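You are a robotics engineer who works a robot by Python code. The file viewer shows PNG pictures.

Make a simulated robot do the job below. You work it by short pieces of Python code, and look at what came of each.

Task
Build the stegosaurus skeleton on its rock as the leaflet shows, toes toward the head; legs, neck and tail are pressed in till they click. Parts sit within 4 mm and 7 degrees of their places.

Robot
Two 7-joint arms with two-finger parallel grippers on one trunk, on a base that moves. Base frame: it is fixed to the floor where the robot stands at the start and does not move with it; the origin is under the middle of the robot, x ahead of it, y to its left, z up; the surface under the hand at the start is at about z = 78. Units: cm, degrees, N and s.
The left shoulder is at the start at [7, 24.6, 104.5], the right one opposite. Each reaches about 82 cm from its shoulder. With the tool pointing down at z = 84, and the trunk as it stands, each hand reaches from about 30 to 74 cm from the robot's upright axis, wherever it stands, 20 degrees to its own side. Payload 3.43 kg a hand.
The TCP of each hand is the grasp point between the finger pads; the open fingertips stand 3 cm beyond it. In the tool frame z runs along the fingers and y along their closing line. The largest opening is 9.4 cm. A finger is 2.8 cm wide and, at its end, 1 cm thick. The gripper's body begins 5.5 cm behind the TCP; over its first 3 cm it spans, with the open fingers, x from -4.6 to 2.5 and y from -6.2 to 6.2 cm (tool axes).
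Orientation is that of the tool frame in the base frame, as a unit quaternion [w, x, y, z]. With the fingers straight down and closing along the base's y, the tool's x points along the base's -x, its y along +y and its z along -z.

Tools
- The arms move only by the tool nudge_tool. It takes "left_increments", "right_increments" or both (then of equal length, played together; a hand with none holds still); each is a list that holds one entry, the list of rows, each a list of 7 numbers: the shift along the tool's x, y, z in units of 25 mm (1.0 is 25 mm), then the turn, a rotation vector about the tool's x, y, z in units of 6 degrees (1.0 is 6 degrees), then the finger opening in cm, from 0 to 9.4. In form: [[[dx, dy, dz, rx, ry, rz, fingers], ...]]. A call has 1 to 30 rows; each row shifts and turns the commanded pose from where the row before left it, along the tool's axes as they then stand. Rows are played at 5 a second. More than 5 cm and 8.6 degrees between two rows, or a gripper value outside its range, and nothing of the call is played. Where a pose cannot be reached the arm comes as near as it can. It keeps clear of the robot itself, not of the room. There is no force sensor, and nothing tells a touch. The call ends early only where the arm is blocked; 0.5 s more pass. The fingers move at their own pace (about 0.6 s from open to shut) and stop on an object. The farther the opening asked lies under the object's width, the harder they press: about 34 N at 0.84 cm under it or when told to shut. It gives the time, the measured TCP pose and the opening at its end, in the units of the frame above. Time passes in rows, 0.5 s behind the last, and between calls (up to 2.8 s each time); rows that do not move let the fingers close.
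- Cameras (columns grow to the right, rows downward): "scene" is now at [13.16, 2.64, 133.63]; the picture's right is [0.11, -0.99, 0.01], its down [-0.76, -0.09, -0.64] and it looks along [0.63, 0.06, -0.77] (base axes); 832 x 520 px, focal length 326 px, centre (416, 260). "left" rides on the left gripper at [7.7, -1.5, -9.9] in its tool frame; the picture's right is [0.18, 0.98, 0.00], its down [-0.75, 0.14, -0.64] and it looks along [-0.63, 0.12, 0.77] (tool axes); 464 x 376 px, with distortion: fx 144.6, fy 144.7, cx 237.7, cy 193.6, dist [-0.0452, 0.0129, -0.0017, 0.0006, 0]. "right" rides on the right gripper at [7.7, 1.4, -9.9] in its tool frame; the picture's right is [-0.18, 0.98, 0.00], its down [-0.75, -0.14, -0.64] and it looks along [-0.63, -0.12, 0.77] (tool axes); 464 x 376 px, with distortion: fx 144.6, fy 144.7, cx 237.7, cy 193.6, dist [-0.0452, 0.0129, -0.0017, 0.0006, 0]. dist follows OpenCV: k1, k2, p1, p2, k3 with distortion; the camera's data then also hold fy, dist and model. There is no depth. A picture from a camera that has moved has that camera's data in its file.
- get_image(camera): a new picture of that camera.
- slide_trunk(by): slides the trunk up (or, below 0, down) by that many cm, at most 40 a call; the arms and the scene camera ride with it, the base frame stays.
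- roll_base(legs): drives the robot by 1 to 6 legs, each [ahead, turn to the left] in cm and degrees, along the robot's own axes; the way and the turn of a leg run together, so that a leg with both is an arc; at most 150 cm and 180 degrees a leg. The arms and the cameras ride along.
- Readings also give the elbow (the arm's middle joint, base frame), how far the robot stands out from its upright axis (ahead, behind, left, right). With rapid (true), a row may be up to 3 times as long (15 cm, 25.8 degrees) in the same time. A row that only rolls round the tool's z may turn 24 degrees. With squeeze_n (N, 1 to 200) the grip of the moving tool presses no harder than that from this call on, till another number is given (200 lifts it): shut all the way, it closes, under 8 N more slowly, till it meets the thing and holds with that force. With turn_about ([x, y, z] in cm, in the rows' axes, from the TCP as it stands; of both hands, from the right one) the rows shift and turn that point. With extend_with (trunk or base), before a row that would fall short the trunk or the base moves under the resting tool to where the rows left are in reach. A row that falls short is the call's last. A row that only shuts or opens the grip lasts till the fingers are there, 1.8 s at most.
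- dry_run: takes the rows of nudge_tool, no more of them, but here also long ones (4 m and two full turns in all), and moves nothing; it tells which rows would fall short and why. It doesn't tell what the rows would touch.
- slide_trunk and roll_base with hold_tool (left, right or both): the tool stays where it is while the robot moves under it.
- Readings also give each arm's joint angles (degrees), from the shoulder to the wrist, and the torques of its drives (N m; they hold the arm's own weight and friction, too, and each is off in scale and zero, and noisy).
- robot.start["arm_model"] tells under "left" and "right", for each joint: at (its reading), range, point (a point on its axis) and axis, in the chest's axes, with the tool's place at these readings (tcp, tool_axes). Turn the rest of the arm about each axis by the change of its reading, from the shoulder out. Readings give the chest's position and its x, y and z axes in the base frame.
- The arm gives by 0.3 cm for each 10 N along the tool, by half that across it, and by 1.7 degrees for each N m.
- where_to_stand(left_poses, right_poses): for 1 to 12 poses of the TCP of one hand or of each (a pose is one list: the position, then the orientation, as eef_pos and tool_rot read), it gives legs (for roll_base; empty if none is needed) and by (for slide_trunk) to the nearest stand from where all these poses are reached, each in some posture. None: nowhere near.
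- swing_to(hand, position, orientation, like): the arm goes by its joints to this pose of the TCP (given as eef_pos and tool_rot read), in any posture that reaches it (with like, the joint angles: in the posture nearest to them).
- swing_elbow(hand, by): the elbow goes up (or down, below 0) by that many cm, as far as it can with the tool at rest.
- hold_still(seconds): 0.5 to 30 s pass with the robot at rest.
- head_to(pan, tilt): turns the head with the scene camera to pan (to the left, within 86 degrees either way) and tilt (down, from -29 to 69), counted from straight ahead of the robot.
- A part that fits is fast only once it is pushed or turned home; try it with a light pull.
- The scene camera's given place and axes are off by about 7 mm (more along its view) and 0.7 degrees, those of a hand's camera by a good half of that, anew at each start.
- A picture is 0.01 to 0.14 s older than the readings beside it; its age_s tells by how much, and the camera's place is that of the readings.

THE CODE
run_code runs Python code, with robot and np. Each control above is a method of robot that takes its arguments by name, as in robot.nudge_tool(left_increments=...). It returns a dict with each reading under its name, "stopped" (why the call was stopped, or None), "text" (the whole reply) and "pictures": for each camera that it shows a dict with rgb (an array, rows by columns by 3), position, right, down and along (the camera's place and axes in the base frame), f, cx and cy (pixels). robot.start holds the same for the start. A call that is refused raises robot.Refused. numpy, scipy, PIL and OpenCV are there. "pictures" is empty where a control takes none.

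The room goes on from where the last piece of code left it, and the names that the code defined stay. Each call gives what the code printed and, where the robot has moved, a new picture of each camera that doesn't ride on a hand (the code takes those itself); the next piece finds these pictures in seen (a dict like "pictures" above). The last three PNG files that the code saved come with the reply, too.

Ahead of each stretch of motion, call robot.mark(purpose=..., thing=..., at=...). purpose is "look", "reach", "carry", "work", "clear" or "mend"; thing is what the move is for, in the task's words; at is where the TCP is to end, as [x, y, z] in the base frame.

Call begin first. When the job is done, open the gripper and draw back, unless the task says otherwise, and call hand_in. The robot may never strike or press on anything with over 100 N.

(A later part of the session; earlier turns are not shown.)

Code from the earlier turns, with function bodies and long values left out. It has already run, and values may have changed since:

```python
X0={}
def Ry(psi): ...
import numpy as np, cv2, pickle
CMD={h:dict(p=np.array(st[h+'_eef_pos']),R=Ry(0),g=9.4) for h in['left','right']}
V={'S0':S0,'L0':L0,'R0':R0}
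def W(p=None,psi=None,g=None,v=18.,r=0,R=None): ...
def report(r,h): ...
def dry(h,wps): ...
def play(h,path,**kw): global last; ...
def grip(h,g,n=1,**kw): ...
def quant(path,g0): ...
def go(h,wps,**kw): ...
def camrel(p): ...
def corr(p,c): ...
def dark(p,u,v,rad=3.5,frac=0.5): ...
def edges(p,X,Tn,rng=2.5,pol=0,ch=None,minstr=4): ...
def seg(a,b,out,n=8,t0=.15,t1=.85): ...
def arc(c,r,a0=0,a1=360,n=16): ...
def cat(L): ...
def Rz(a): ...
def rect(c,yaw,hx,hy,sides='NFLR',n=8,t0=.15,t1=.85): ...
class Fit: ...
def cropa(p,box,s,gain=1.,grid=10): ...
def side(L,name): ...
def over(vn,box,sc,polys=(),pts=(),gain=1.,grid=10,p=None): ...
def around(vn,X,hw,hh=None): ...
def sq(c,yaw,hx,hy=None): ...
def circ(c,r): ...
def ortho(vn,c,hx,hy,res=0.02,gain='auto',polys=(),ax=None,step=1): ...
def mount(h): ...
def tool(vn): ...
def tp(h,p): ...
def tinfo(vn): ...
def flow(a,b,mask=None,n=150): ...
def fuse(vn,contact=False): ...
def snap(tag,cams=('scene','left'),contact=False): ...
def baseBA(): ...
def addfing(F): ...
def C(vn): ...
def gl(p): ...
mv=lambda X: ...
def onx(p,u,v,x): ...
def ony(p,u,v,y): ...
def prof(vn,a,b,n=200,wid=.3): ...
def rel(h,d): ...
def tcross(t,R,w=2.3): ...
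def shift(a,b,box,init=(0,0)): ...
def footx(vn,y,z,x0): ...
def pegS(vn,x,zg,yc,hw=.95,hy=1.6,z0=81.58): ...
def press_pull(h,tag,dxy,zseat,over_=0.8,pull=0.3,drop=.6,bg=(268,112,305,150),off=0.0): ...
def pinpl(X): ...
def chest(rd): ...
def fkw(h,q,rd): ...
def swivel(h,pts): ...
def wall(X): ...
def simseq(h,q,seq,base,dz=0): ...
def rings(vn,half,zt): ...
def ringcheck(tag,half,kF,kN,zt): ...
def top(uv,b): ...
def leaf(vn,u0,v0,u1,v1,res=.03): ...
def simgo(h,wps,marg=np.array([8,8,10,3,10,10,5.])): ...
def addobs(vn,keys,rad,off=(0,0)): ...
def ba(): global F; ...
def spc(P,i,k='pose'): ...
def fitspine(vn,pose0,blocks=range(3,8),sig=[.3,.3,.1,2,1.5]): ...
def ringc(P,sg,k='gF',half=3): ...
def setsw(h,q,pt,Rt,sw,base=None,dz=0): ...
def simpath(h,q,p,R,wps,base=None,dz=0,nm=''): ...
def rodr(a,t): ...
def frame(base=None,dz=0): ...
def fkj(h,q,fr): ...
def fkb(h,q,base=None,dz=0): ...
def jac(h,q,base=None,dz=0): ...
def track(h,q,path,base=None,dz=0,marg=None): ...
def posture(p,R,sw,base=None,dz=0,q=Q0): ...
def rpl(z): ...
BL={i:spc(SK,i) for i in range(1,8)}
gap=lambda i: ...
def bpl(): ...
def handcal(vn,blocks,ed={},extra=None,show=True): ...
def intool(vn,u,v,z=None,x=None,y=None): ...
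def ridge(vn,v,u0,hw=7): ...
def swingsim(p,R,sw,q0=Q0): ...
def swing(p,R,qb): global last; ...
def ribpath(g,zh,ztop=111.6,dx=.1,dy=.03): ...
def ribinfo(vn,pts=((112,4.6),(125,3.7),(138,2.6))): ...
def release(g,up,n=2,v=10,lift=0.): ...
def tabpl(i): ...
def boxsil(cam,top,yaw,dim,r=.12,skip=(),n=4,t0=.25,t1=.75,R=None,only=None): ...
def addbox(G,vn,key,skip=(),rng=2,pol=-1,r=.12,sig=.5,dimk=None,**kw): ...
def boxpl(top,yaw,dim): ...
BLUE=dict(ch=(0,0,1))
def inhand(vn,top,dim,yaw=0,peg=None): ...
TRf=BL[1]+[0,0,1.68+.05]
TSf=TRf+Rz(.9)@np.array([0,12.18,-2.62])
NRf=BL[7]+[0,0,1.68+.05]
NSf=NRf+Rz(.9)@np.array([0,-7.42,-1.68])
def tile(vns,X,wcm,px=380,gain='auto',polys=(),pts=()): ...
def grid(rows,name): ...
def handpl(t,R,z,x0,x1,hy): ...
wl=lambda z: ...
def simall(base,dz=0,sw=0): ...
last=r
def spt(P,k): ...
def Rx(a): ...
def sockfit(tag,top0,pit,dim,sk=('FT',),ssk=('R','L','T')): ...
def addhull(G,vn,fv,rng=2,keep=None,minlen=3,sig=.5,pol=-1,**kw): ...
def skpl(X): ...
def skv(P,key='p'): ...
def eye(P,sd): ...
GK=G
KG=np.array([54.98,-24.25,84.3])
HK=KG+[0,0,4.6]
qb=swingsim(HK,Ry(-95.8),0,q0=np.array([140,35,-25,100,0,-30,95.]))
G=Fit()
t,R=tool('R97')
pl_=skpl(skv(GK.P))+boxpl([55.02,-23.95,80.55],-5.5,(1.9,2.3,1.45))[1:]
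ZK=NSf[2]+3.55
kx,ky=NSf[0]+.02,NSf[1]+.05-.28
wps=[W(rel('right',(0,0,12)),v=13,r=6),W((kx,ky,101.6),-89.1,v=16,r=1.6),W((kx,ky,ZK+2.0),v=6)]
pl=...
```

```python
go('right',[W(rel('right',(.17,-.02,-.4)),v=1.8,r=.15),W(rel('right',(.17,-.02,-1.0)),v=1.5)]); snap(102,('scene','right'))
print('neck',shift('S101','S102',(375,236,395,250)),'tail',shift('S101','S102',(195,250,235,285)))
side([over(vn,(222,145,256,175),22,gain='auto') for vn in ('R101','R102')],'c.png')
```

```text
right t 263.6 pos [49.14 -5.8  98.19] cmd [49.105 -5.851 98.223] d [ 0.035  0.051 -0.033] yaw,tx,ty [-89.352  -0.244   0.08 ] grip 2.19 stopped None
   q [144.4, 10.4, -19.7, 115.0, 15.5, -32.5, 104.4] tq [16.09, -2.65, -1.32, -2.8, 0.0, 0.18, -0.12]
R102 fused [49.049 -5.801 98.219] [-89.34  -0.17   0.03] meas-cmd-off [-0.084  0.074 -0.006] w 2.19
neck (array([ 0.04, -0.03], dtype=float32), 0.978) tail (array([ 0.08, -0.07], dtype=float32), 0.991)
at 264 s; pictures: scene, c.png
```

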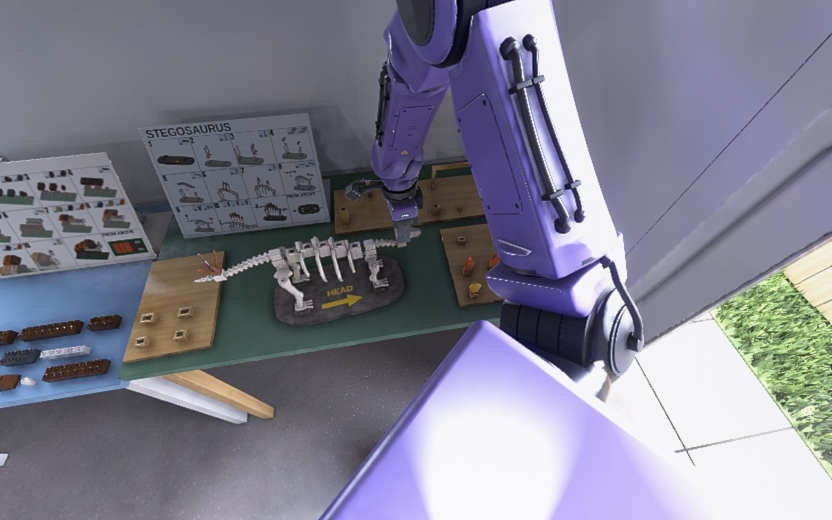

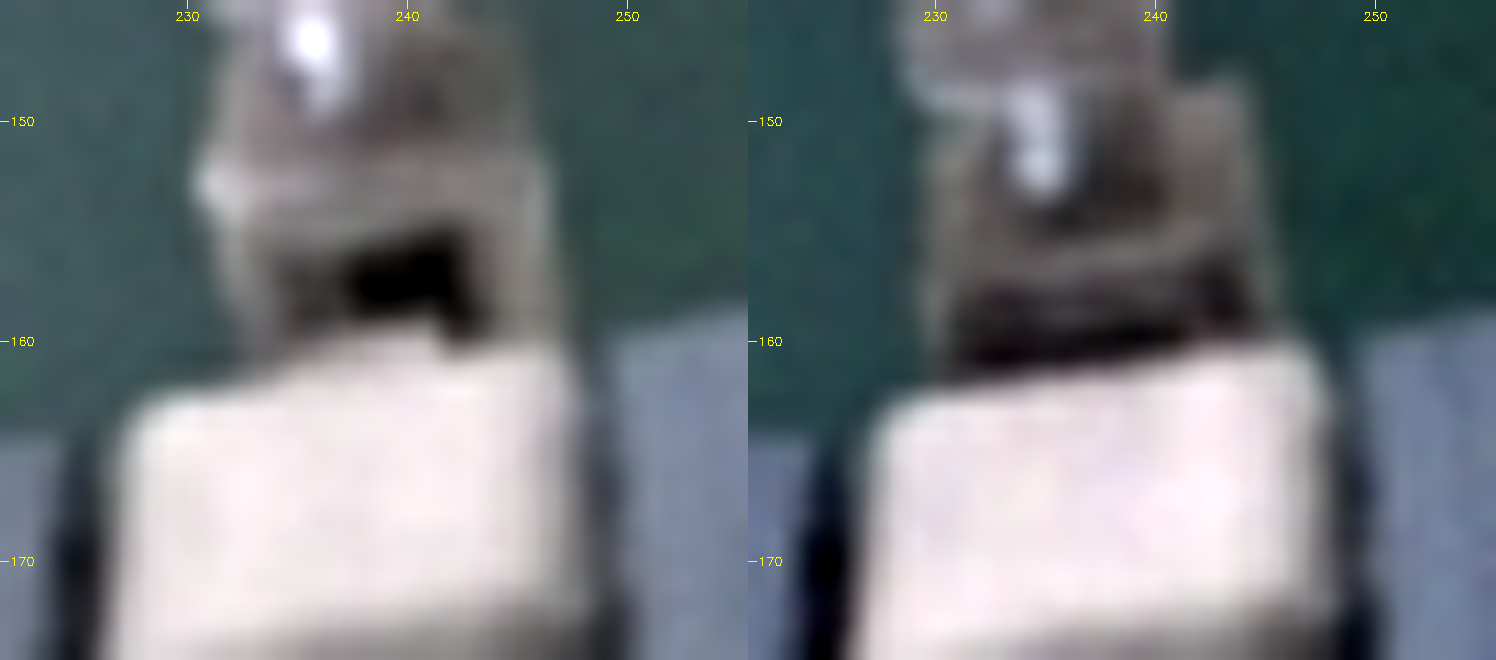

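```python
G=Fit(); G.par('r',np.r_[NRf,.9],[.3,.3,.03,1]); G.par('rd',[1.72,2.1,1.68],.05); G.par('k',np.r_[NSf,.9],[.3,.3,.03,1]); G.par('kd',[1.7,2.0,1.6],.15)
G.par('vR101',np.zeros(6),[.001]*3+[.001]*3); G.par('vR102',np.zeros(6),[.15]*3+[.06]*3)
for vn in ('R101','R102'):
    G.ed(vn,lambda P:rect(P['k'][:3],P['k'][3],P['kd'][0]/2,P['kd'][1]/2,'NF',4,.72,.97),rng=1.5,pol=-1,ch=(1,0,0),name='sock',sig=.3)
    G.ed(vn,lambda P:rect(P['r'][:3],P['r'][3],P['rd'][0]/2,P['rd'][1]/2,'LN',5,.2,.8),rng=2,pol=-1,name='root')
    G.ed(vn,lambda P:rect(BL[6]+P['r'][:3]-NRf-[0,0,2.6],.9,.914,1.167,'R',4,.05,.25),rng=2,pol=-1,name='b6',sig=3)
G.solve((1.3,1,.7)); G.show(thr=.5)
for vn in ('R101','R102'):
    t,R=tool(corr(V[vn],G.P['v'+vn])); print(vn,t.round(2),'socket in tool',(R.T@(G.P['k'][:3]-t)).round(3))
side([G.view(vn,(195,50,265,175),7) for vn in ('R101','R102')],'a.png')
for vn,z in (('R101',5.64),('R102',4.6)):
    print(vn,[intool(vn,u,v,z=z).round(2) for u,v in {'R101':((230.3,153.2),(246.4,151.3),(238.4,152)),'R102':((229.2,157.2),(245.2,155),(237.2,156.1))}[vn]])
```

```text
r [48.82   1.898 95.352  1.176] +- [0.03 0.03 0.03 0.68]
rd [1.72  2.104 1.68 ] +- [0.05 0.05 0.05]
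k [48.998 -5.6   93.673  0.958] +- [0.02 0.3  0.03 0.95]
kd [1.719 2.    1.6  ] +- [0.02 0.15 0.15]
vR101 [ 0.  0.  0. -0. -0.  0.] +- [0. 0. 0. 0. 0. 0.]
vR102 [-0.098 -0.072 -0.035  0.005  0.001 -0.005] +- [0.03 0.08 0.09 0.06 0.06 0.06]
cost 4.1
  ed R101 b6 1 / 4 mean -1.37 rms 1.37
  ed R102 b6 0 / 4 
R101 [48.87 -5.7  99.31] socket in tool [0.123 0.133 5.636]
R102 [48.97 -5.71 98.2 ] socket in tool [0.12  0.035 4.524]
R101 [array([ 1.17, -0.75,  5.64]), array([1.06, 1.01, 5.64]), array([1.14, 0.14, 5.64])]
R102 [array([ 1.22, -0.82,  4.6 ]), array([1.15, 0.85, 4.6 ]), array([1.19, 0.02, 4.6 ])]
at 264 s; pictures: a.png
```

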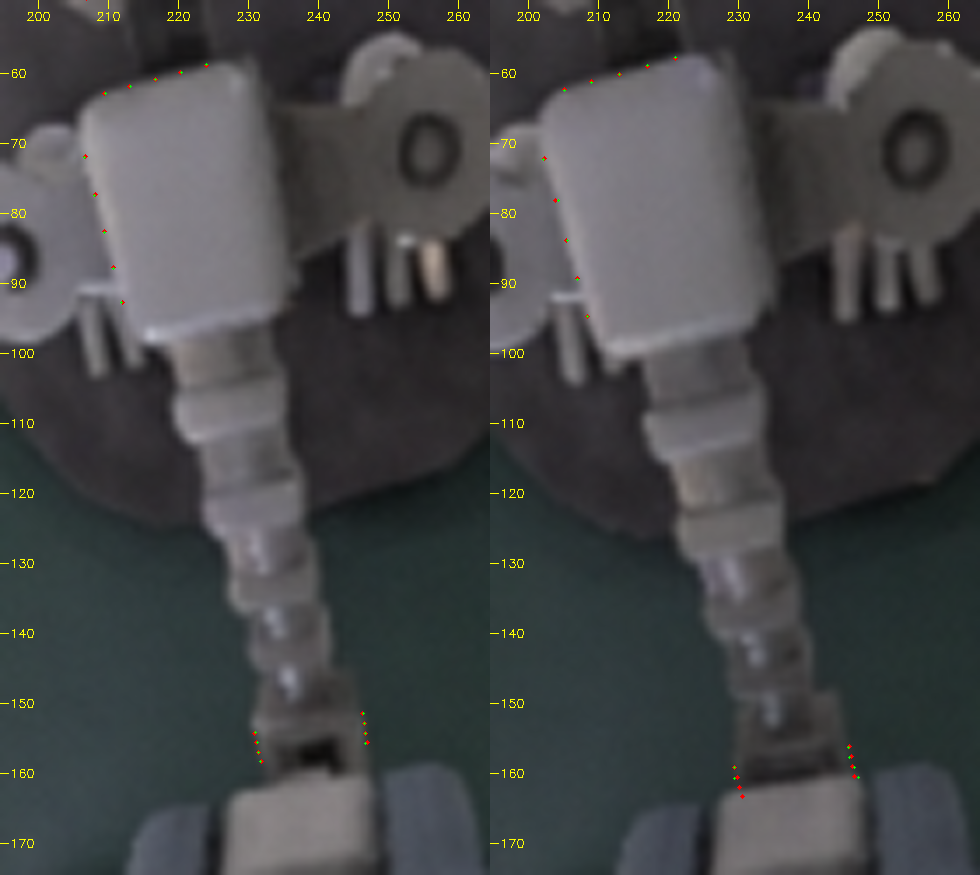

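```python
go('right',[W(rel('right',(0,-.02,-.8)),v=1.2)]); snap(103,('scene','right'))
sn=shift('S101','S103',(375,236,395,250))[0]; st=shift('S101','S103',(195,250,235,285))[0]; print('neck',sn,'tail',st)
side([over(vn,(222,140,256,175),22,gain='auto') for vn in ('R102','R103')],'c.png')
side([over(vn,(355,215,430,270),10) for vn in ('S102','S103')],'b.png')
```

```text
right t 264.7 pos [49.28 -5.88 97.64] cmd [49.105 -5.871 97.423] d [ 0.175 -0.009  0.217] yaw,tx,ty [-89.351  -0.244   0.242] grip 2.19 stopped None
   q [143.0, 10.9, -19.5, 114.4, 15.4, -31.6, 104.0] tq [15.44, -3.51, -1.05, -3.5, 0.08, 0.28, -0.08]
R103 fused [49.149 -5.845 97.504] [-89.31  -0.2    0.14] meas-cmd-off [0.067 0.039 0.123] w 2.19
neck [ 0.09 -0.07] tail [ 0.36 -0.15]
at 265 s; pictures: scene, c.png, b.png
```

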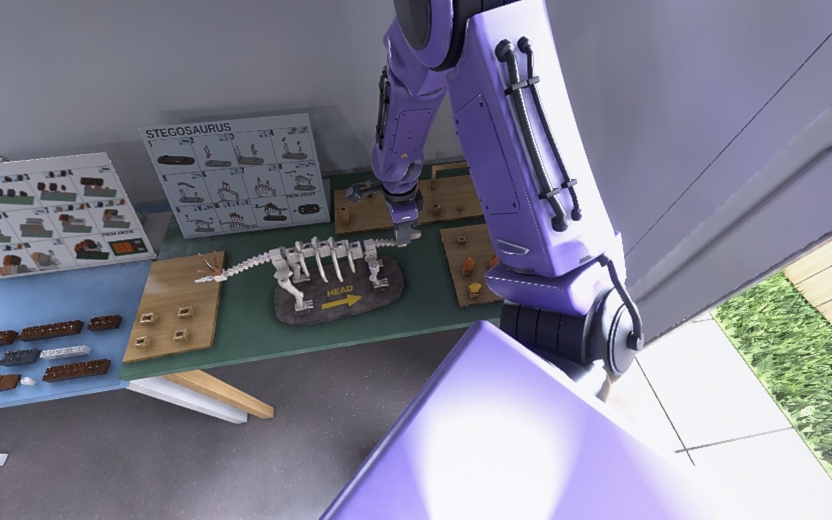

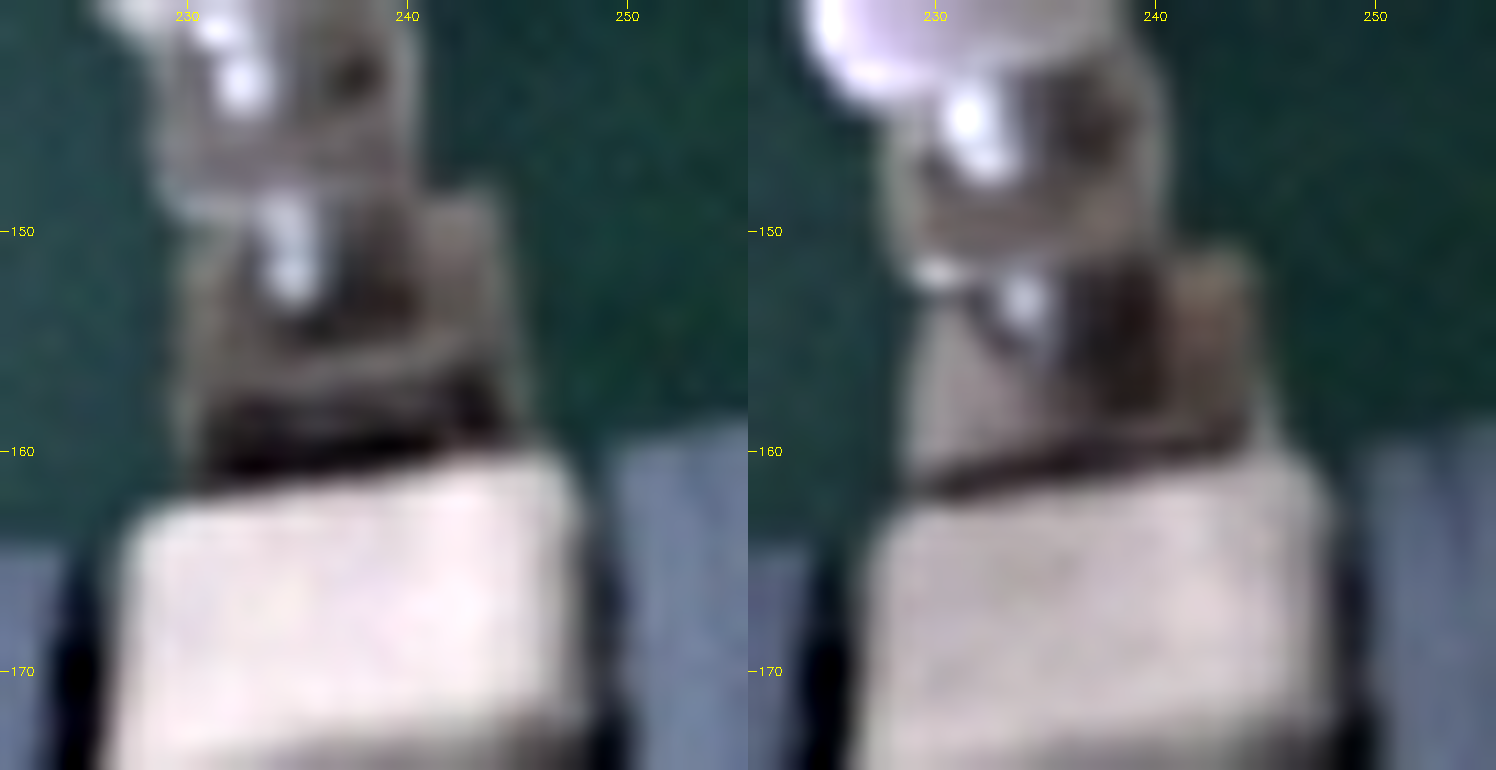

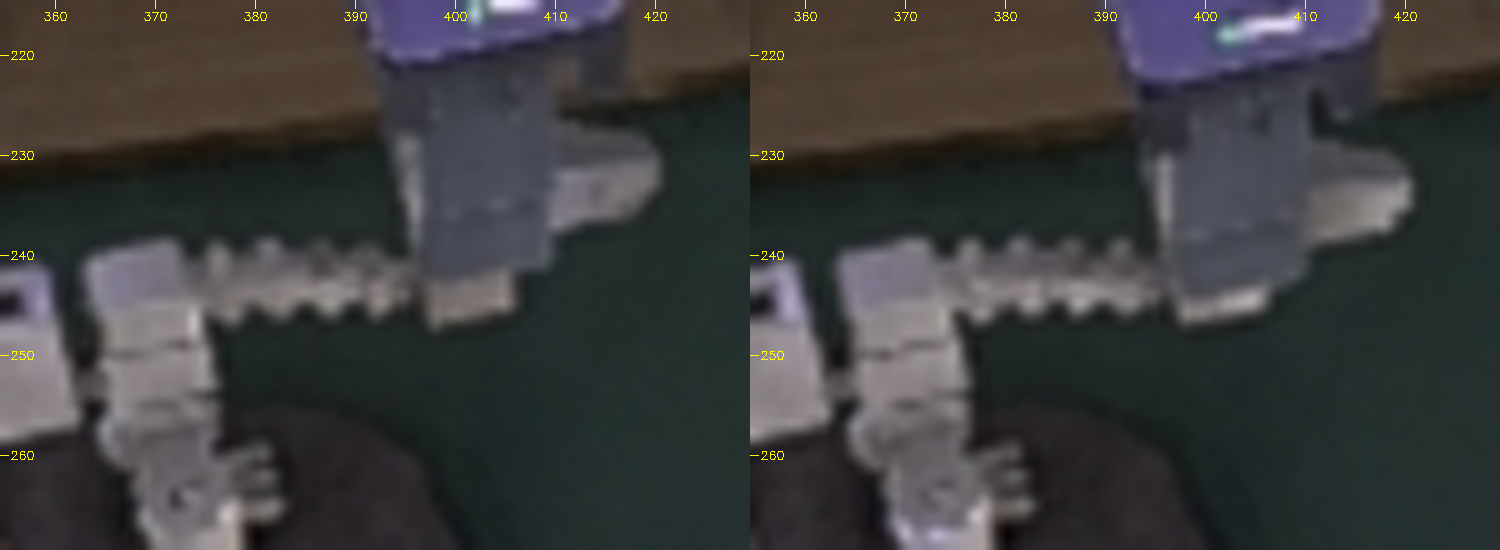

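```python
robot.mark(purpose='clear',thing='skull',at=[49.1,-5.87,102.4])
release(3.8,5,3); snap(104,('scene','right'))
G=Fit(); G.par('p',np.r_[NSf+[.05,.8,-.15],.9],[.5,.5,.5,3]); G.par('s',GK.P['s'],.02)
for vn in ('R104',): addhull(G,vn,skv,rng=2,keep=lambda a,b,uv:{a,b}!={0,1},**BLUE)
G.solve((1.2,.8)); G.show(['p'],thr=.8)
pl_=skpl(skv(G.P))
side([over('R104',(200,110,280,210),7,polys=pl_,gain='auto'),over('S104',(355,215,430,270),12,polys=pl_[:0])],'a.png')
pk=dict(red=X0['red'],or1=X0['or1'],or2=X0['or2'],ye1=X0['ye1'],ye2=X0['ye2'])
grid([tile(['R97','R98','R77','S88'],pk['or1']-[0,0,2.5],4.5),tile(['R97','R98','R77','S88'],pk['ye1']-[0,0,2],4.5),tile(['S37','R85','R86'],pk['red']-[0,0,3],4.5)],'b.png')
```

```text
right t 266.7 pos [ 49.14  -5.94 102.49] cmd [ 49.105  -5.871 102.423] d [ 0.035 -0.069  0.067] yaw,tx,ty [-89.351  -0.244   0.242] grip 3.75 stopped None
   q [151.0, 9.0, -20.9, 116.1, 14.8, -38.9, 108.0] tq [15.05, -3.7, -1.13, -3.78, 0.13, 0.04, -0.06]
R104 fused [ 49.099  -5.885 102.415] [-89.36  -0.18   0.07] meas-cmd-off [-0.008 -0.021 -0.012] w 3.75
p [49.073 -4.659 93.832  0.769] +- [0.03 0.13 0.19 0.63]
cost 5.2
  ed R104 6-9 4 / 4 mean 0.15 rms 0.65
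at 267 s; pictures: scene, a.png, b.png
```

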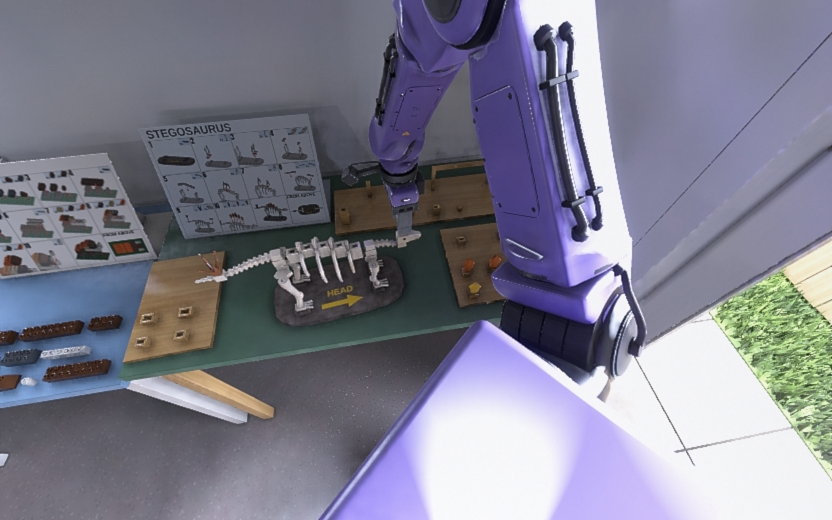

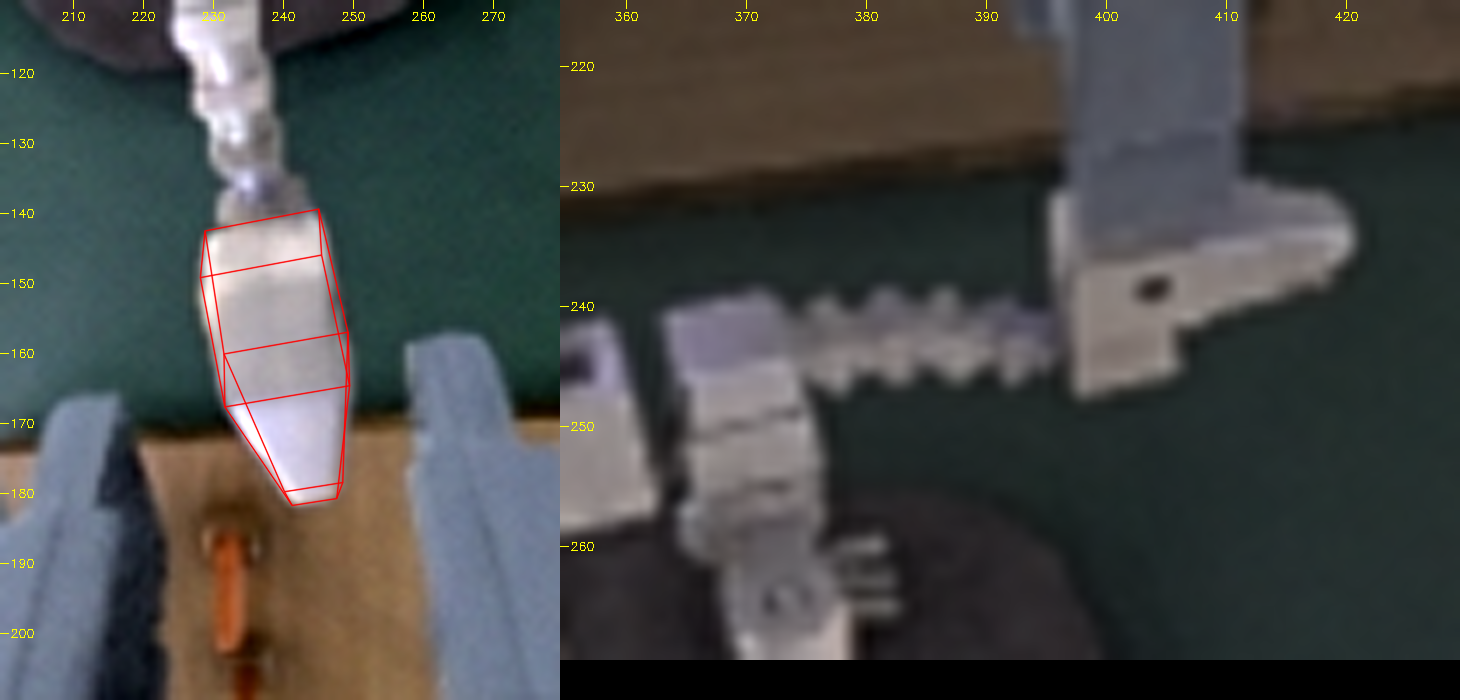

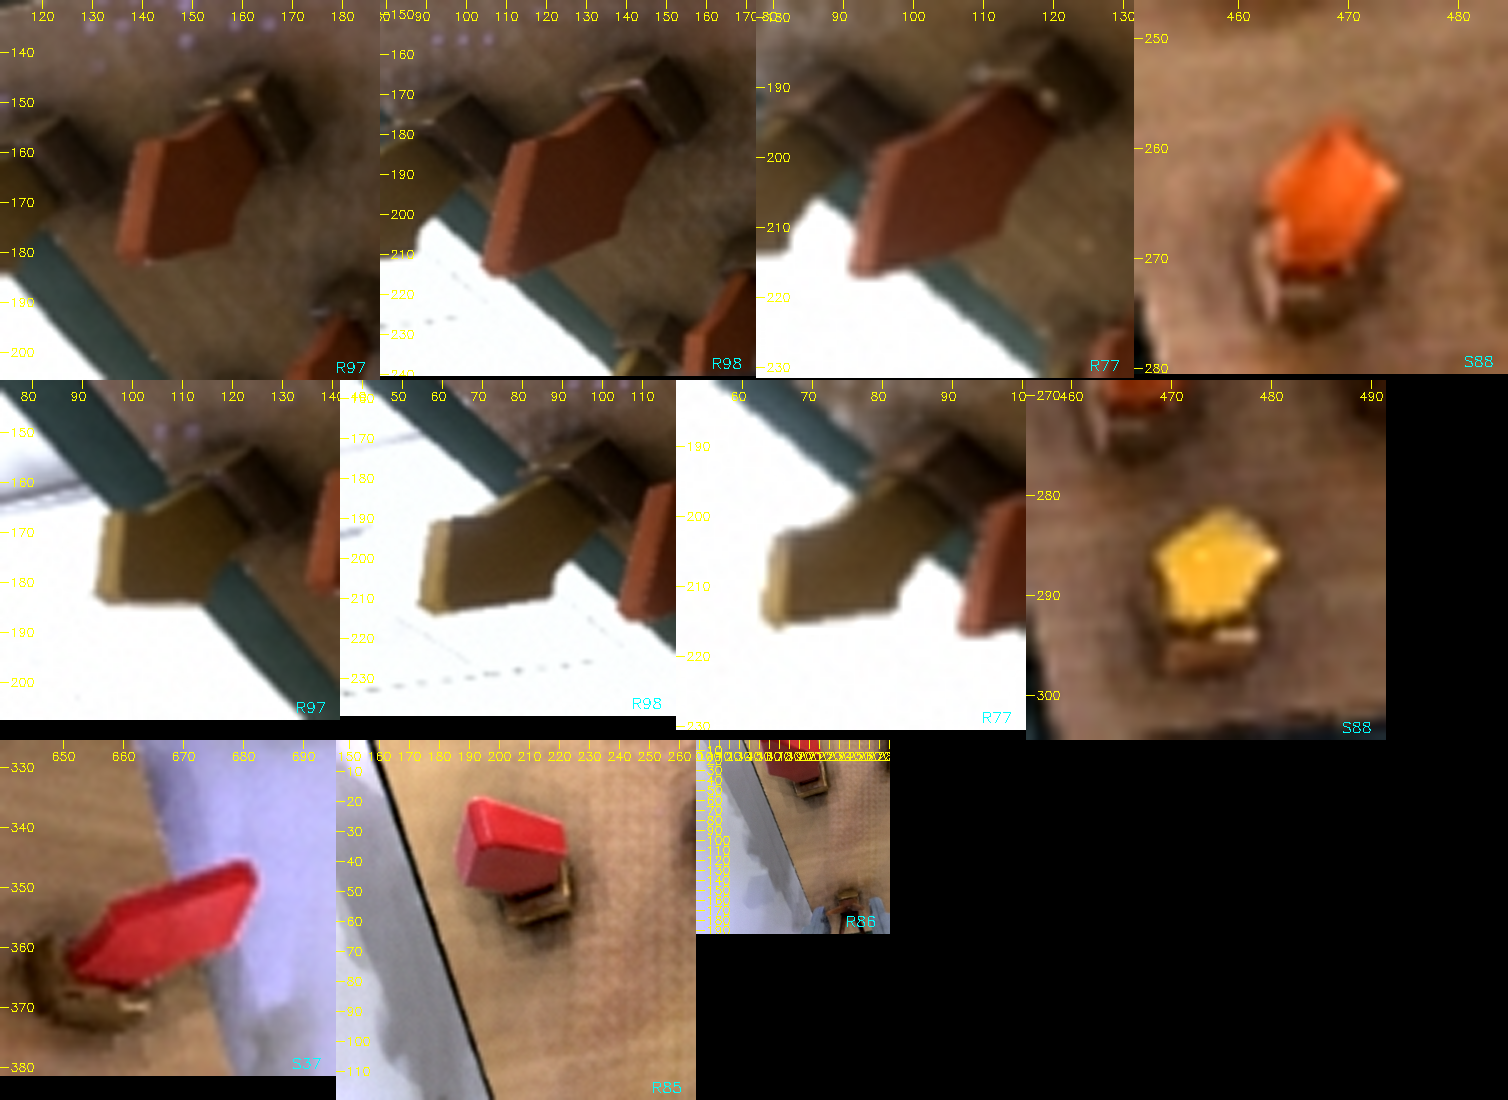

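```python
def plv(P,k,R=None):
    x,y,z,yaw=P[k][:4]; H,hm=P['h'+k[:2]]; b,w,th=P['w']; o=[]
    for sx in(-1,1): o+=[[sx*th/2,yy,zz] for yy,zz in((-b,0),(b,0),(w,hm),(0,H),(-w,hm))]
    return np.array(o)@(Rz(yaw) if R is None else R).T+[x,y,z]
def plpl(X): return [X[[0,1,2,3,4,0]],X[[5,6,7,8,9,5]]]+[X[[i,i+5]] for i in range(5)]
PV={'or1':['R97','R98','R77','R78','S88','S37','R37','R0','R104','R68'],'ye1':['R97','R98','R77','R78','S88','S37','R0','R68'],'or2':['R97','R77','S88','S37','R37','R0','R85','R68'],'ye2':['R97','S37','R0','S0','R68'],'red':['R85','S37','S0','R37','R0','R68']}
P0={k:np.r_[pk[k][:2],80.65,-5.7] for k in pk}; P0.update(hor=np.array([5.5,3.0]),hye=np.array([4.2,2.3]),hre=np.array([6.9,3.8]),w=np.array([.85,1.45,.75]))
allv=sorted(set(sum(PV.values(),[])))
for it,sc in enumerate((1.4,1,.7)):
    G=Fit()
    for k in pk: G.par(k,P0[k],[.5,.5,.3,1.5],mean=np.r_[pk[k][:2],80.65,-5.7])
    for k in ('hor','hye','hre','w'): G.par(k,P0[k],.5)
    for vn in allv: G.par('v'+vn,P0.get('v'+vn,np.zeros(6)),[.05]*3+[.07]*3)
    G.ext.append(lambda P:np.diff([P[k][2] for k in pk])/.02)
    for k,vs_ in PV.items():
        for vn in vs_: addhull(G,vn,lambda P,k=k:plv(P,k),rng=2*sc,pol=0,minlen=4)
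    G.solve((1,)); P0=G.P
G.show(list(pk)+['hor','hye','hre','w']); GP=G
pl_=sum([plpl(plv(G.P,k)) for k in pk],[])
grid([tile(['R97','R98','R77','S88'],pk['or1']-[0,0,2.5],4.5,polys=pl_),tile(['R97','R98','S37','S88'],pk['ye1']-[0,0,2],4.5,polys=pl_),tile(['S37','R85'],pk['red']-[0,0,3],4.5,polys=pl_)+tile(['S37','R97'],pk['ye2']-[0,0,2],4.5,polys=pl_)],'b.png')
```

```text
red [ 43.246 -35.753  80.461  -4.582] +- [0.03 0.03 0.04 0.62]
or1 [ 44.665 -21.905  80.462  -5.594] +- [0.03 0.02 0.04 0.64]
or2 [ 43.956 -28.852  80.467  -4.874] +- [0.03 0.03 0.04 0.48]
ye1 [ 38.21  -21.284  80.481  -6.54 ] +- [0.03 0.02 0.04 0.73]
ye2 [ 37.174 -31.687  80.486  -6.215] +- [0.03 0.03 0.04 0.83]
hor [5.764 3.288] +- [0.03 0.03]
hye [4.467 2.777] +- [0.03 0.03]
hre [6.947 3.678] +- [0.07 0.09]
w [0.668 1.375 0.654] +- [0.01 0.01 0.01]
cost 193.6
at 267 s; pictures: b.png
```

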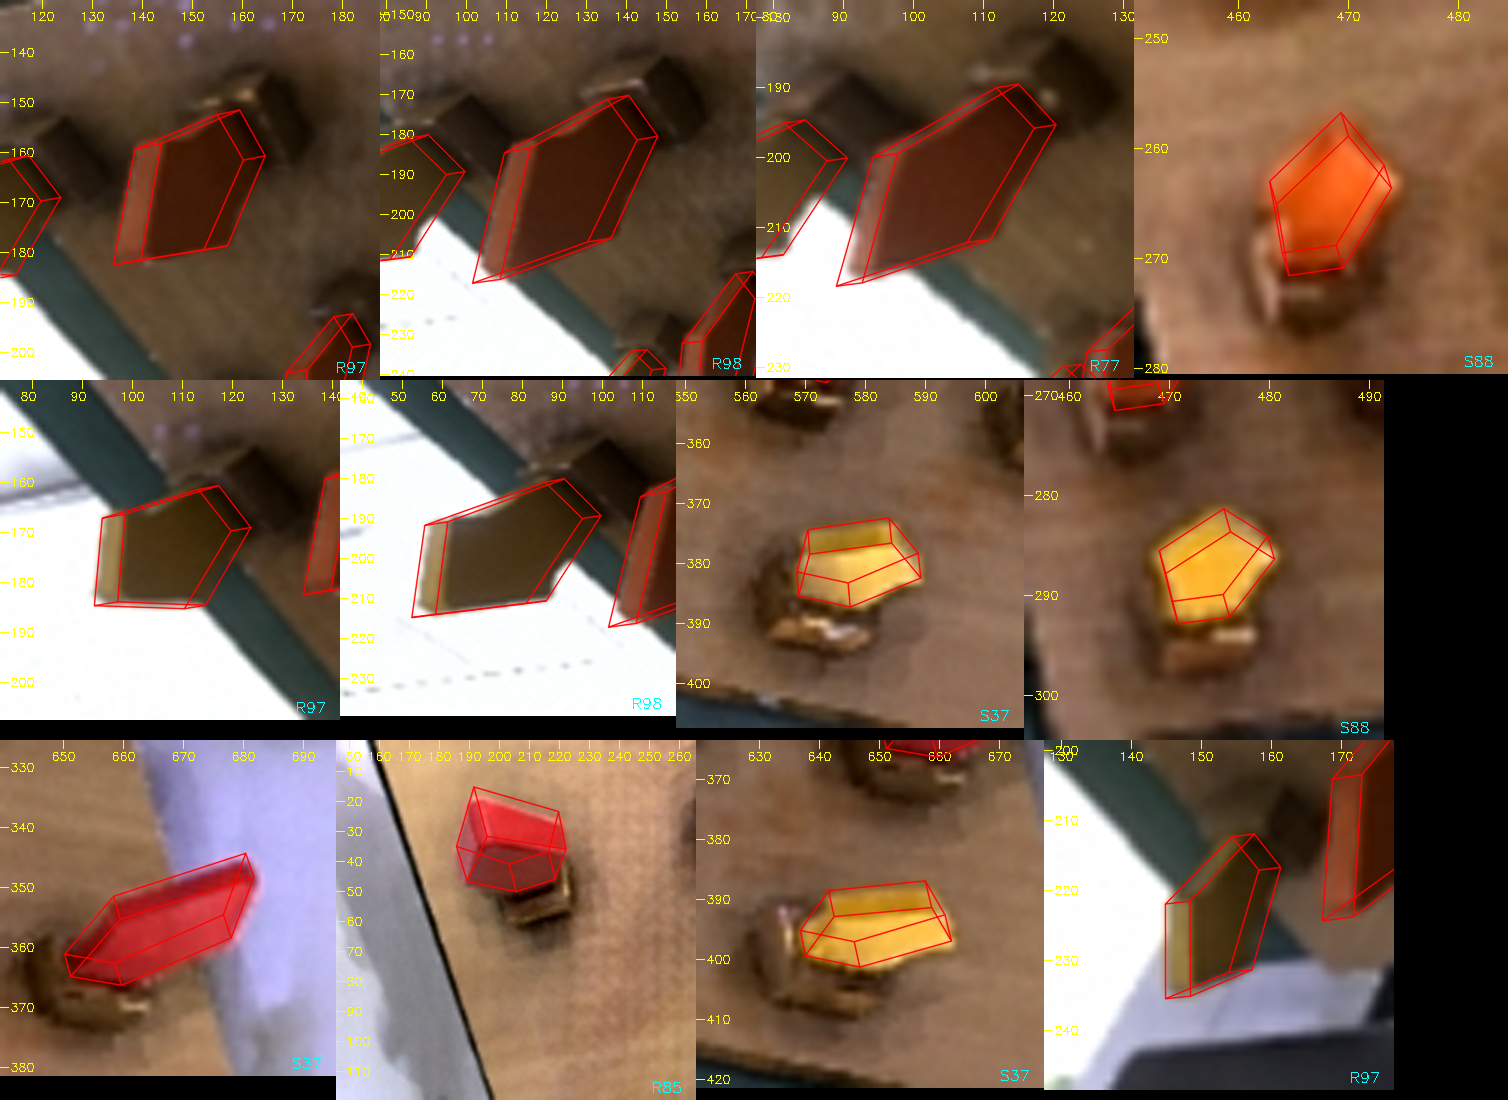

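```python
PLN=[('ye1',6),('or1',5),('red',4),('or2',3),('ye2',2)]
ZB=80.55; DG=dict(ye=5.35,re=6.45); DG['or']=5.95
def plgrip(k): return np.r_[GP.P[k][:2],ZB+DG[k[:2]]]
def plhover(k): return np.r_[GP.P[k][:2],ZB+GP.P['h'+k[:2]][0]+3+1.8]
def carrypath(k,i,p0):
    zs=BL[i][2]+DG[k[:2]]; x,y=BL[i][0]+.05,BL[i][1]+.05; zt=max(zs+4.2,BL[i][2]+1.85+DG[k[:2]]+1.2+1.5)
    return [W(p0+[0,0,2.2],v=4),W(p0+[0,0,11],v=13,r=5),W((41.5,y-9,zt),v=20,r=7),W((x,y,zt),-89.1,v=15,r=1.5),W((x,y,zs+2.0),v=6)]
q=np.array(last['right_joint angles']); p_,R_=CMD['right']['p'],CMD['right']['R']
for k,i in PLN:
    print(k,i,plhover(k).round(1)); qa=q.copy(); qb=posture(plhover(k),Ry(-95.7),0,q=np.array([150,35,-40,115,0,-15,80.]))
    print('   swing',[ (fkb('right',qa+(qb-qa)*s_)[0].round(0).tolist()) for s_ in np.linspace(0,1,9)[1:-1]],qb.round(0))
    q,p_,R_=simpath('right',qb,plhover(k),Ry(-95.7),[W(plgrip(k),v=6)],nm='down')
    q,p_,R_=simpath('right',q,p_,R_,carrypath(k,i,plgrip(k)),nm='carry')
    q,p_,R_=simpath('right',q,p_,R_,[W(p_+[0,0,-2],v=6),W(p_+[0,0,3.],v=6)],nm='seat')
```

```text
ye1 6 [ 38.2 -21.3  89.8]
   swing [[49.0, -8.0, 101.0], [48.0, -10.0, 99.0], [47.0, -13.0, 97.0], [46.0, -15.0, 96.0], [44.0, -17.0, 94.0], [42.0, -18.0, 93.0], [40.0, -20.0, 91.0]] [147.  34. -40. 132.   0.  -3.  81.]
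  down   n5 q [138.  39. -35. 127.  -1.   2.  80.] j1max 146 j2min 34 |j6|min 1 j7max 81 j4max 131 elb [ 36. -21. 138.] sw -0 d 33.4 wall 21.6
  carry  n20 q [145.  -2. -10. 108.  25. -45. 119.] j1max 162 j2min -3 |j6|min 0 j7max 120 j4max 139 elb [ 27.  -3. 146.] sw -8 d 41.6 wall 21.6
  seat   n8 q [150.  -3. -11. 108.  25. -49. 120.] j1max 150 j2min -3 |j6|min 42 j7max 120 j4max 108 elb [ 26.  -3. 148.] sw -8 d 41.8 wall 38.5
or1 5 [ 44.7 -21.9  91.1]
   swing [[50.0, 2.0, 105.0], [51.0, -2.0, 103.0], [51.0, -6.0, 101.0], [51.0, -9.0, 100.0], [50.0, -13.0, 98.0], [49.0, -16.0, 95.0], [47.0, -19.0, 93.0]] [145.  33. -38. 120.   4. -15.  86.]
  down   n5 q [136.  38. -33. 116.   3. -10.  85.] j1max 144 j2min 34 |j6|min 10 j7max 86 j4max 120 elb [ 37. -20. 138.] sw -0 d 38.5 wall 22.2
  carry  n21 q [146.  -5.  -8. 104.  26. -50. 124.] j1max 163 j2min -6 |j6|min 11 j7max 125 j4max 132 elb [ 26.  -2. 146.] sw -9 d 43.1 wall 22.2
  seat   n8 q [150.  -6.  -8. 104.  27. -55. 126.] j1max 150 j2min -6 |j6|min 47 j7max 126 j4max 104 elb [ 24.  -2. 148.] sw -9 d 43.2 wall 39.4
red 4 [ 43.2 -35.8  92.3]
   swing [[52.0, 3.0, 108.0], [55.0, -3.0, 108.0], [56.0, -10.0, 107.0], [56.0, -16.0, 105.0], [54.0, -22.0, 102.0], [52.0, -27.0, 99.0], [48.0, -32.0, 96.0]] [160.  44. -61. 112.   6. -24.  67.]
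  down   n6 q [153.  52. -56. 107.   4. -18.  67.] j1max 159 j2min 45 |j6|min 18 j7max 67 j4max 111 elb [ 33. -29. 137.] sw 0 d 42.2 wall 10.7
  carry  n25 q [146. -12.  -9. 100.  35. -56. 125.] j1max 165 j2min -12 |j6|min 19 j7max 126 j4max 134 elb [ 24.   1. 146.] sw -15 d 44.9 wall 10.8
  seat   n8 q [149. -12.  -9.  99.  35. -61. 127.] j1max 149 j2min -12 |j6|min 53 j7max 127 j4max 100 elb [ 23.   0. 147.] sw -15 d 45.0 wall 41.8
or2 3 [ 44.  -28.9  91.1]
   swing [[52.0, 6.0, 109.0], [54.0, 0.0, 108.0], [55.0, -5.0, 106.0], [55.0, -11.0, 104.0], [54.0, -17.0, 101.0], [52.0, -21.0, 98.0], [48.0, -26.0, 95.0]] [152.  40. -49. 117.   4. -18.  76.]
  down   n5 q [143.  46. -44. 112.   3. -13.  75.] j1max 151 j2min 41 |j6|min 13 j7max 75 j4max 116 elb [ 35. -25. 138.] sw 0 d 39.9 wall 16.1
  carry  n24 q [143. -12.  -6.  95.  33. -58. 131.] j1max 163 j2min -12 |j6|min 14 j7max 132 j4max 132 elb [ 24.   2. 145.] sw -13 d 46.7 wall 16.2
  seat   n8 q [147. -12.  -6.  94.  34. -63. 133.] j1max 147 j2min -12 |j6|min 55 j7max 133 j4max 95 elb [ 23.   1. 146.] sw -13 d 46.9 wall 42.6
ye2 2 [ 37.2 -31.7  89.8]
   swing [[53.0, 8.0, 110.0], [56.0, -0.0, 109.0], [57.0, -8.0, 107.0], [56.0, -15.0, 105.0], [53.0, -21.0, 101.0], [49.0, -26.0, 98.0], [44.0, -30.0, 94.0]] [160.  44. -62. 125.   2.  -9.  63.]
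  down   n5 q [154.  51. -57. 121.   1.  -4.  62.] j1max 159 j2min 45 |j6|min 4 j7max 63 j4max 124 elb [ 33. -29. 138.] sw 0 d 36.3 wall 11.9
  carry  n26 q [139. -16.  -6.  89.  37. -60. 133.] j1max 166 j2min -16 |j6|min 5 j7max 134 j4max 140 elb [ 24.   4. 143.] sw -16 d 48.7 wall 12.0
  seat   n8 q [143. -16.  -6.  89.  37. -65. 135.] j1max 143 j2min -16 |j6|min 58 j7max 135 j4max 89 elb [ 24.   3. 145.] sw -16 d 48.8 wall 44.8
at 267 s; pictures: none, as the robot has not moved
```

```python
def reachpath(k,p0,g=2.6):
    h=plhover(k); first=p0[1]<0
    a=np.array([43.0,p0[1]-(2.5 if not first else 5),p0[2]-(0 if not first else 1)])
    return [W(a,g=g,v=16,r=4),W(np.r_[h[:2],h[2]+3.5],-95.7,v=22,r=3.5),W(h,v=8)]
def upz(k,i): return BL[i][2]+GP.P['h'+k[:2]][0]+3+1.3
q=np.array(last['right_joint angles']); p_,R_=CMD['right']['p'],CMD['right']['R']
for k,i in PLN:
    print(k,i)
    q,p_,R_=simpath('right',q,p_,R_,reachpath(k,p_),nm='reach')
    q,p_,R_=simpath('right',q,p_,R_,[W(plgrip(k),v=6)],nm='down')
    q,p_,R_=simpath('right',q,p_,R_,carrypath(k,i,plgrip(k)),nm='carry')
    q,p_,R_=simpath('right',q,p_,R_,[W(p_+[0,0,-2],v=6),W(np.r_[p_[:2],upz(k,i)],v=6)],nm='seat')
dry('right',reachpath('ye1',CMD['right']['p'])+[W(plgrip('ye1'),v=6)])
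```

```text
ye1 6
  reach  n12 q [147.  34. -40. 132.  -2.  -3.  84.] j1max 158 j2min 9 |j6|min 3 j7max 107 j4max 135 elb [ 34. -20. 142.] sw 0 d 37.6 wall 21.8
  down   n5 q [138.  39. -35. 127.  -3.   2.  83.] j1max 146 j2min 35 |j6|min 1 j7max 84 j4max 131 elb [ 36. -21. 138.] sw -0 d 33.4 wall 21.6
  carry  n20 q [146.  -1. -10. 108.  23. -44. 120.] j1max 162 j2min -2 |j6|min 0 j7max 121 j4max 139 elb [ 27.  -3. 146.] sw -7 d 41.6 wall 21.6
  seat   n6 q [148.  -2. -10. 108.  23. -47. 121.] j1max 148 j2min -2 |j6|min 42 j7max 121 j4max 108 elb [ 27.  -3. 147.] sw -7 d 41.8 wall 38.5
or1 5
  reach  n14 q [146.  33. -38. 120.   4. -15.  86.] j1max 155 j2min -2 |j6|min 15 j7max 120 j4max 128 elb [ 34. -19. 142.] sw -0 d 40.9 wall 22.4
  down   n5 q [136.  38. -33. 116.   2. -10.  85.] j1max 144 j2min 34 |j6|min 10 j7max 86 j4max 120 elb [ 37. -20. 138.] sw 0 d 38.5 wall 22.2
  carry  n21 q [146.  -5.  -8. 104.  26. -50. 124.] j1max 163 j2min -6 |j6|min 11 j7max 125 j4max 132 elb [ 26.  -2. 146.] sw -9 d 43.1 wall 22.2
  seat   n7 q [149.  -6.  -8. 104.  27. -53. 125.] j1max 149 j2min -6 |j6|min 47 j7max 125 j4max 104 elb [ 25.  -2. 147.] sw -9 d 43.1 wall 39.6
red 4
  reach  n18 q [162.  45. -62. 112.  -0. -24.  73.] j1max 165 j2min -6 |j6|min 24 j7max 125 j4max 131 elb [ 31. -28. 141.] sw 2 d 42.5 wall 11.0
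  down   n6 q [155.  53. -57. 107.  -3. -19.  72.] j1max 162 j2min 46 |j6|min 19 j7max 72 j4max 111 elb [ 33. -30. 137.] sw 2 d 42.2 wall 10.2
  carry  n25 q [146.  -9.  -7. 100.  30. -55. 128.] j1max 167 j2min -9 |j6|min 19 j7max 129 j4max 134 elb [ 25.  -0. 146.] sw -11 d 44.9 wall 10.2
  seat   n8 q [149.  -9.  -7.  99.  31. -60. 130.] j1max 149 j2min -9 |j6|min 52 j7max 130 j4max 100 elb [ 24.  -1. 147.] sw -11 d 45.0 wall 40.8
or2 3
  reach  n17 q [152.  40. -49. 117.   4. -18.  76.] j1max 160 j2min -10 |j6|min 18 j7max 129 j4max 130 elb [ 33. -24. 142.] sw 0 d 44.3 wall 16.7
  down   n5 q [143.  46. -44. 112.   2. -13.  75.] j1max 151 j2min 41 |j6|min 13 j7max 76 j4max 116 elb [ 35. -25. 138.] sw 0 d 39.9 wall 16.1
  carry  n24 q [143. -12.  -6.  95.  33. -58. 131.] j1max 163 j2min -12 |j6|min 14 j7max 132 j4max 132 elb [ 25.   2. 145.] sw -13 d 46.7 wall 16.2
  seat   n7 q [146. -12.  -6.  95.  33. -61. 132.] j1max 146 j2min -12 |j6|min 56 j7max 132 j4max 95 elb [ 24.   1. 146.] sw -13 d 46.8 wall 42.8
ye2 2
  reach  n19 q [160.  44. -62. 125.  -0.  -9.  65.] j1max 163 j2min -13 |j6|min 9 j7max 132 j4max 138 elb [ 31. -28. 142.] sw 0 d 46.2 wall 12.6
  down   n5 q [154.  51. -57. 121.  -1.  -4.  64.] j1max 160 j2min 45 |j6|min 4 j7max 65 j4max 124 elb [ 33. -29. 138.] sw 0 d 36.3 wall 11.9
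  carry  n26 q [139. -15.  -5.  89.  35. -60. 134.] j1max 167 j2min -15 |j6|min 5 j7max 135 j4max 140 elb [ 25.   4. 143.] sw -15 d 48.7 wall 12.0
  seat   n6 q [141. -15.  -5.  89.  36. -62. 135.] j1max 141 j2min -15 |j6|min 57 j7max 135 j4max 89 elb [ 24.   3. 144.] sw -15 d 48.7 wall 45.0
15 rows: every row is in reach
at 267 s; pictures: scene
```

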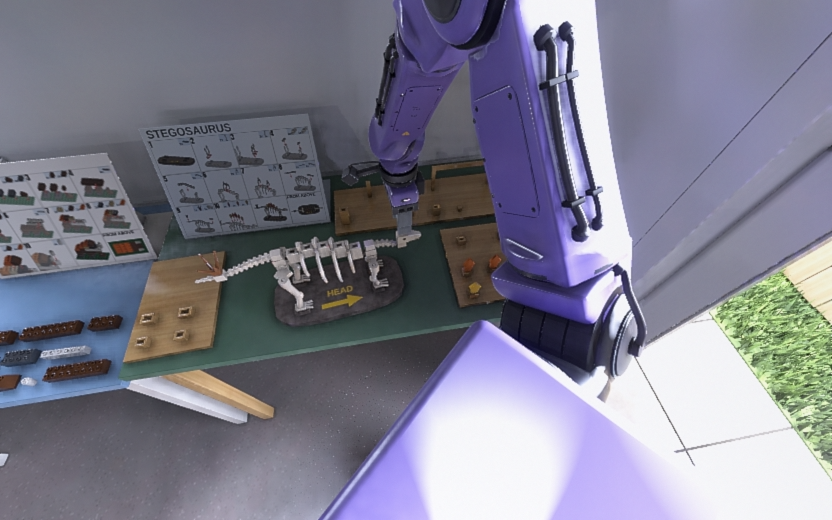

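```python
def plfit(vn,k,keep=None,sig=[.3,.3,.02,.6],p0=None):
    G=Fit(); G.par(k,GP.P[k] if p0 is None else p0,sig)
    for kk in ('h'+k[:2],'w'): G.par(kk,GP.P[kk],.03)
    addhull(G,vn,lambda P:plv(P,k),rng=2.2,pol=0,minlen=3,keep=keep); G.solve((1.3,1,.7)); G.show([k,'w'],thr=.9)
    t,R=tool(vn); G.loc=R.T@(G.P[k][:3]-t); print('plate base in tool',G.loc.round(3)); return G
k='ye1'
robot.mark(purpose='reach',thing='yellow plate',at=[float(x) for x in plgrip(k).round(2)])
go('right',reachpath(k,CMD['right']['p'])); snap(105,('scene','right')); print(last['right_elbow'])
G=plfit('R105',k)
side([over('R105',(205,120,275,200),10,polys=plpl(plv(GP.P,k)),gain='auto'),G.view('R105',(205,120,275,200),10,gain='auto')],'a.png')
```

```text
right t 269.4 pos [ 38.31 -21.23  89.91] cmd [ 38.21  -21.284  89.817] d [0.1   0.054 0.093] yaw,tx,ty [-95.838   0.239  -0.093] grip 2.54 stopped None
   q [147.1, 34.0, -40.1, 131.5, 0.6, -2.8, 81.1] tq [10.17, -6.63, -0.48, 0.16, -0.04, 0.17, -0.15]
R105 fused [ 38.2   -21.24   89.827] [-95.85   0.28  -0.1 ] meas-cmd-off [-0.016  0.066  0.014] w 2.54
[33.21, -21.17, 142.23]
ye1 [ 38.03  -21.343  80.478  -6.811] +- [0.02 0.04 0.02 0.56]
w [0.638 1.351 0.606] +- [0.03 0.03 0.02]
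cost 17.5
  ed R105 1-6 2 / 2 mean 1.23 rms 1.23
  ed R105 6-5 3 / 3 mean 0.44 rms 0.80
  ed R105 5-9 4 / 4 mean 0.74 rms 0.95
plate base in tool [-0.167 -0.17   9.349]
at 269 s; pictures: scene, a.png
```

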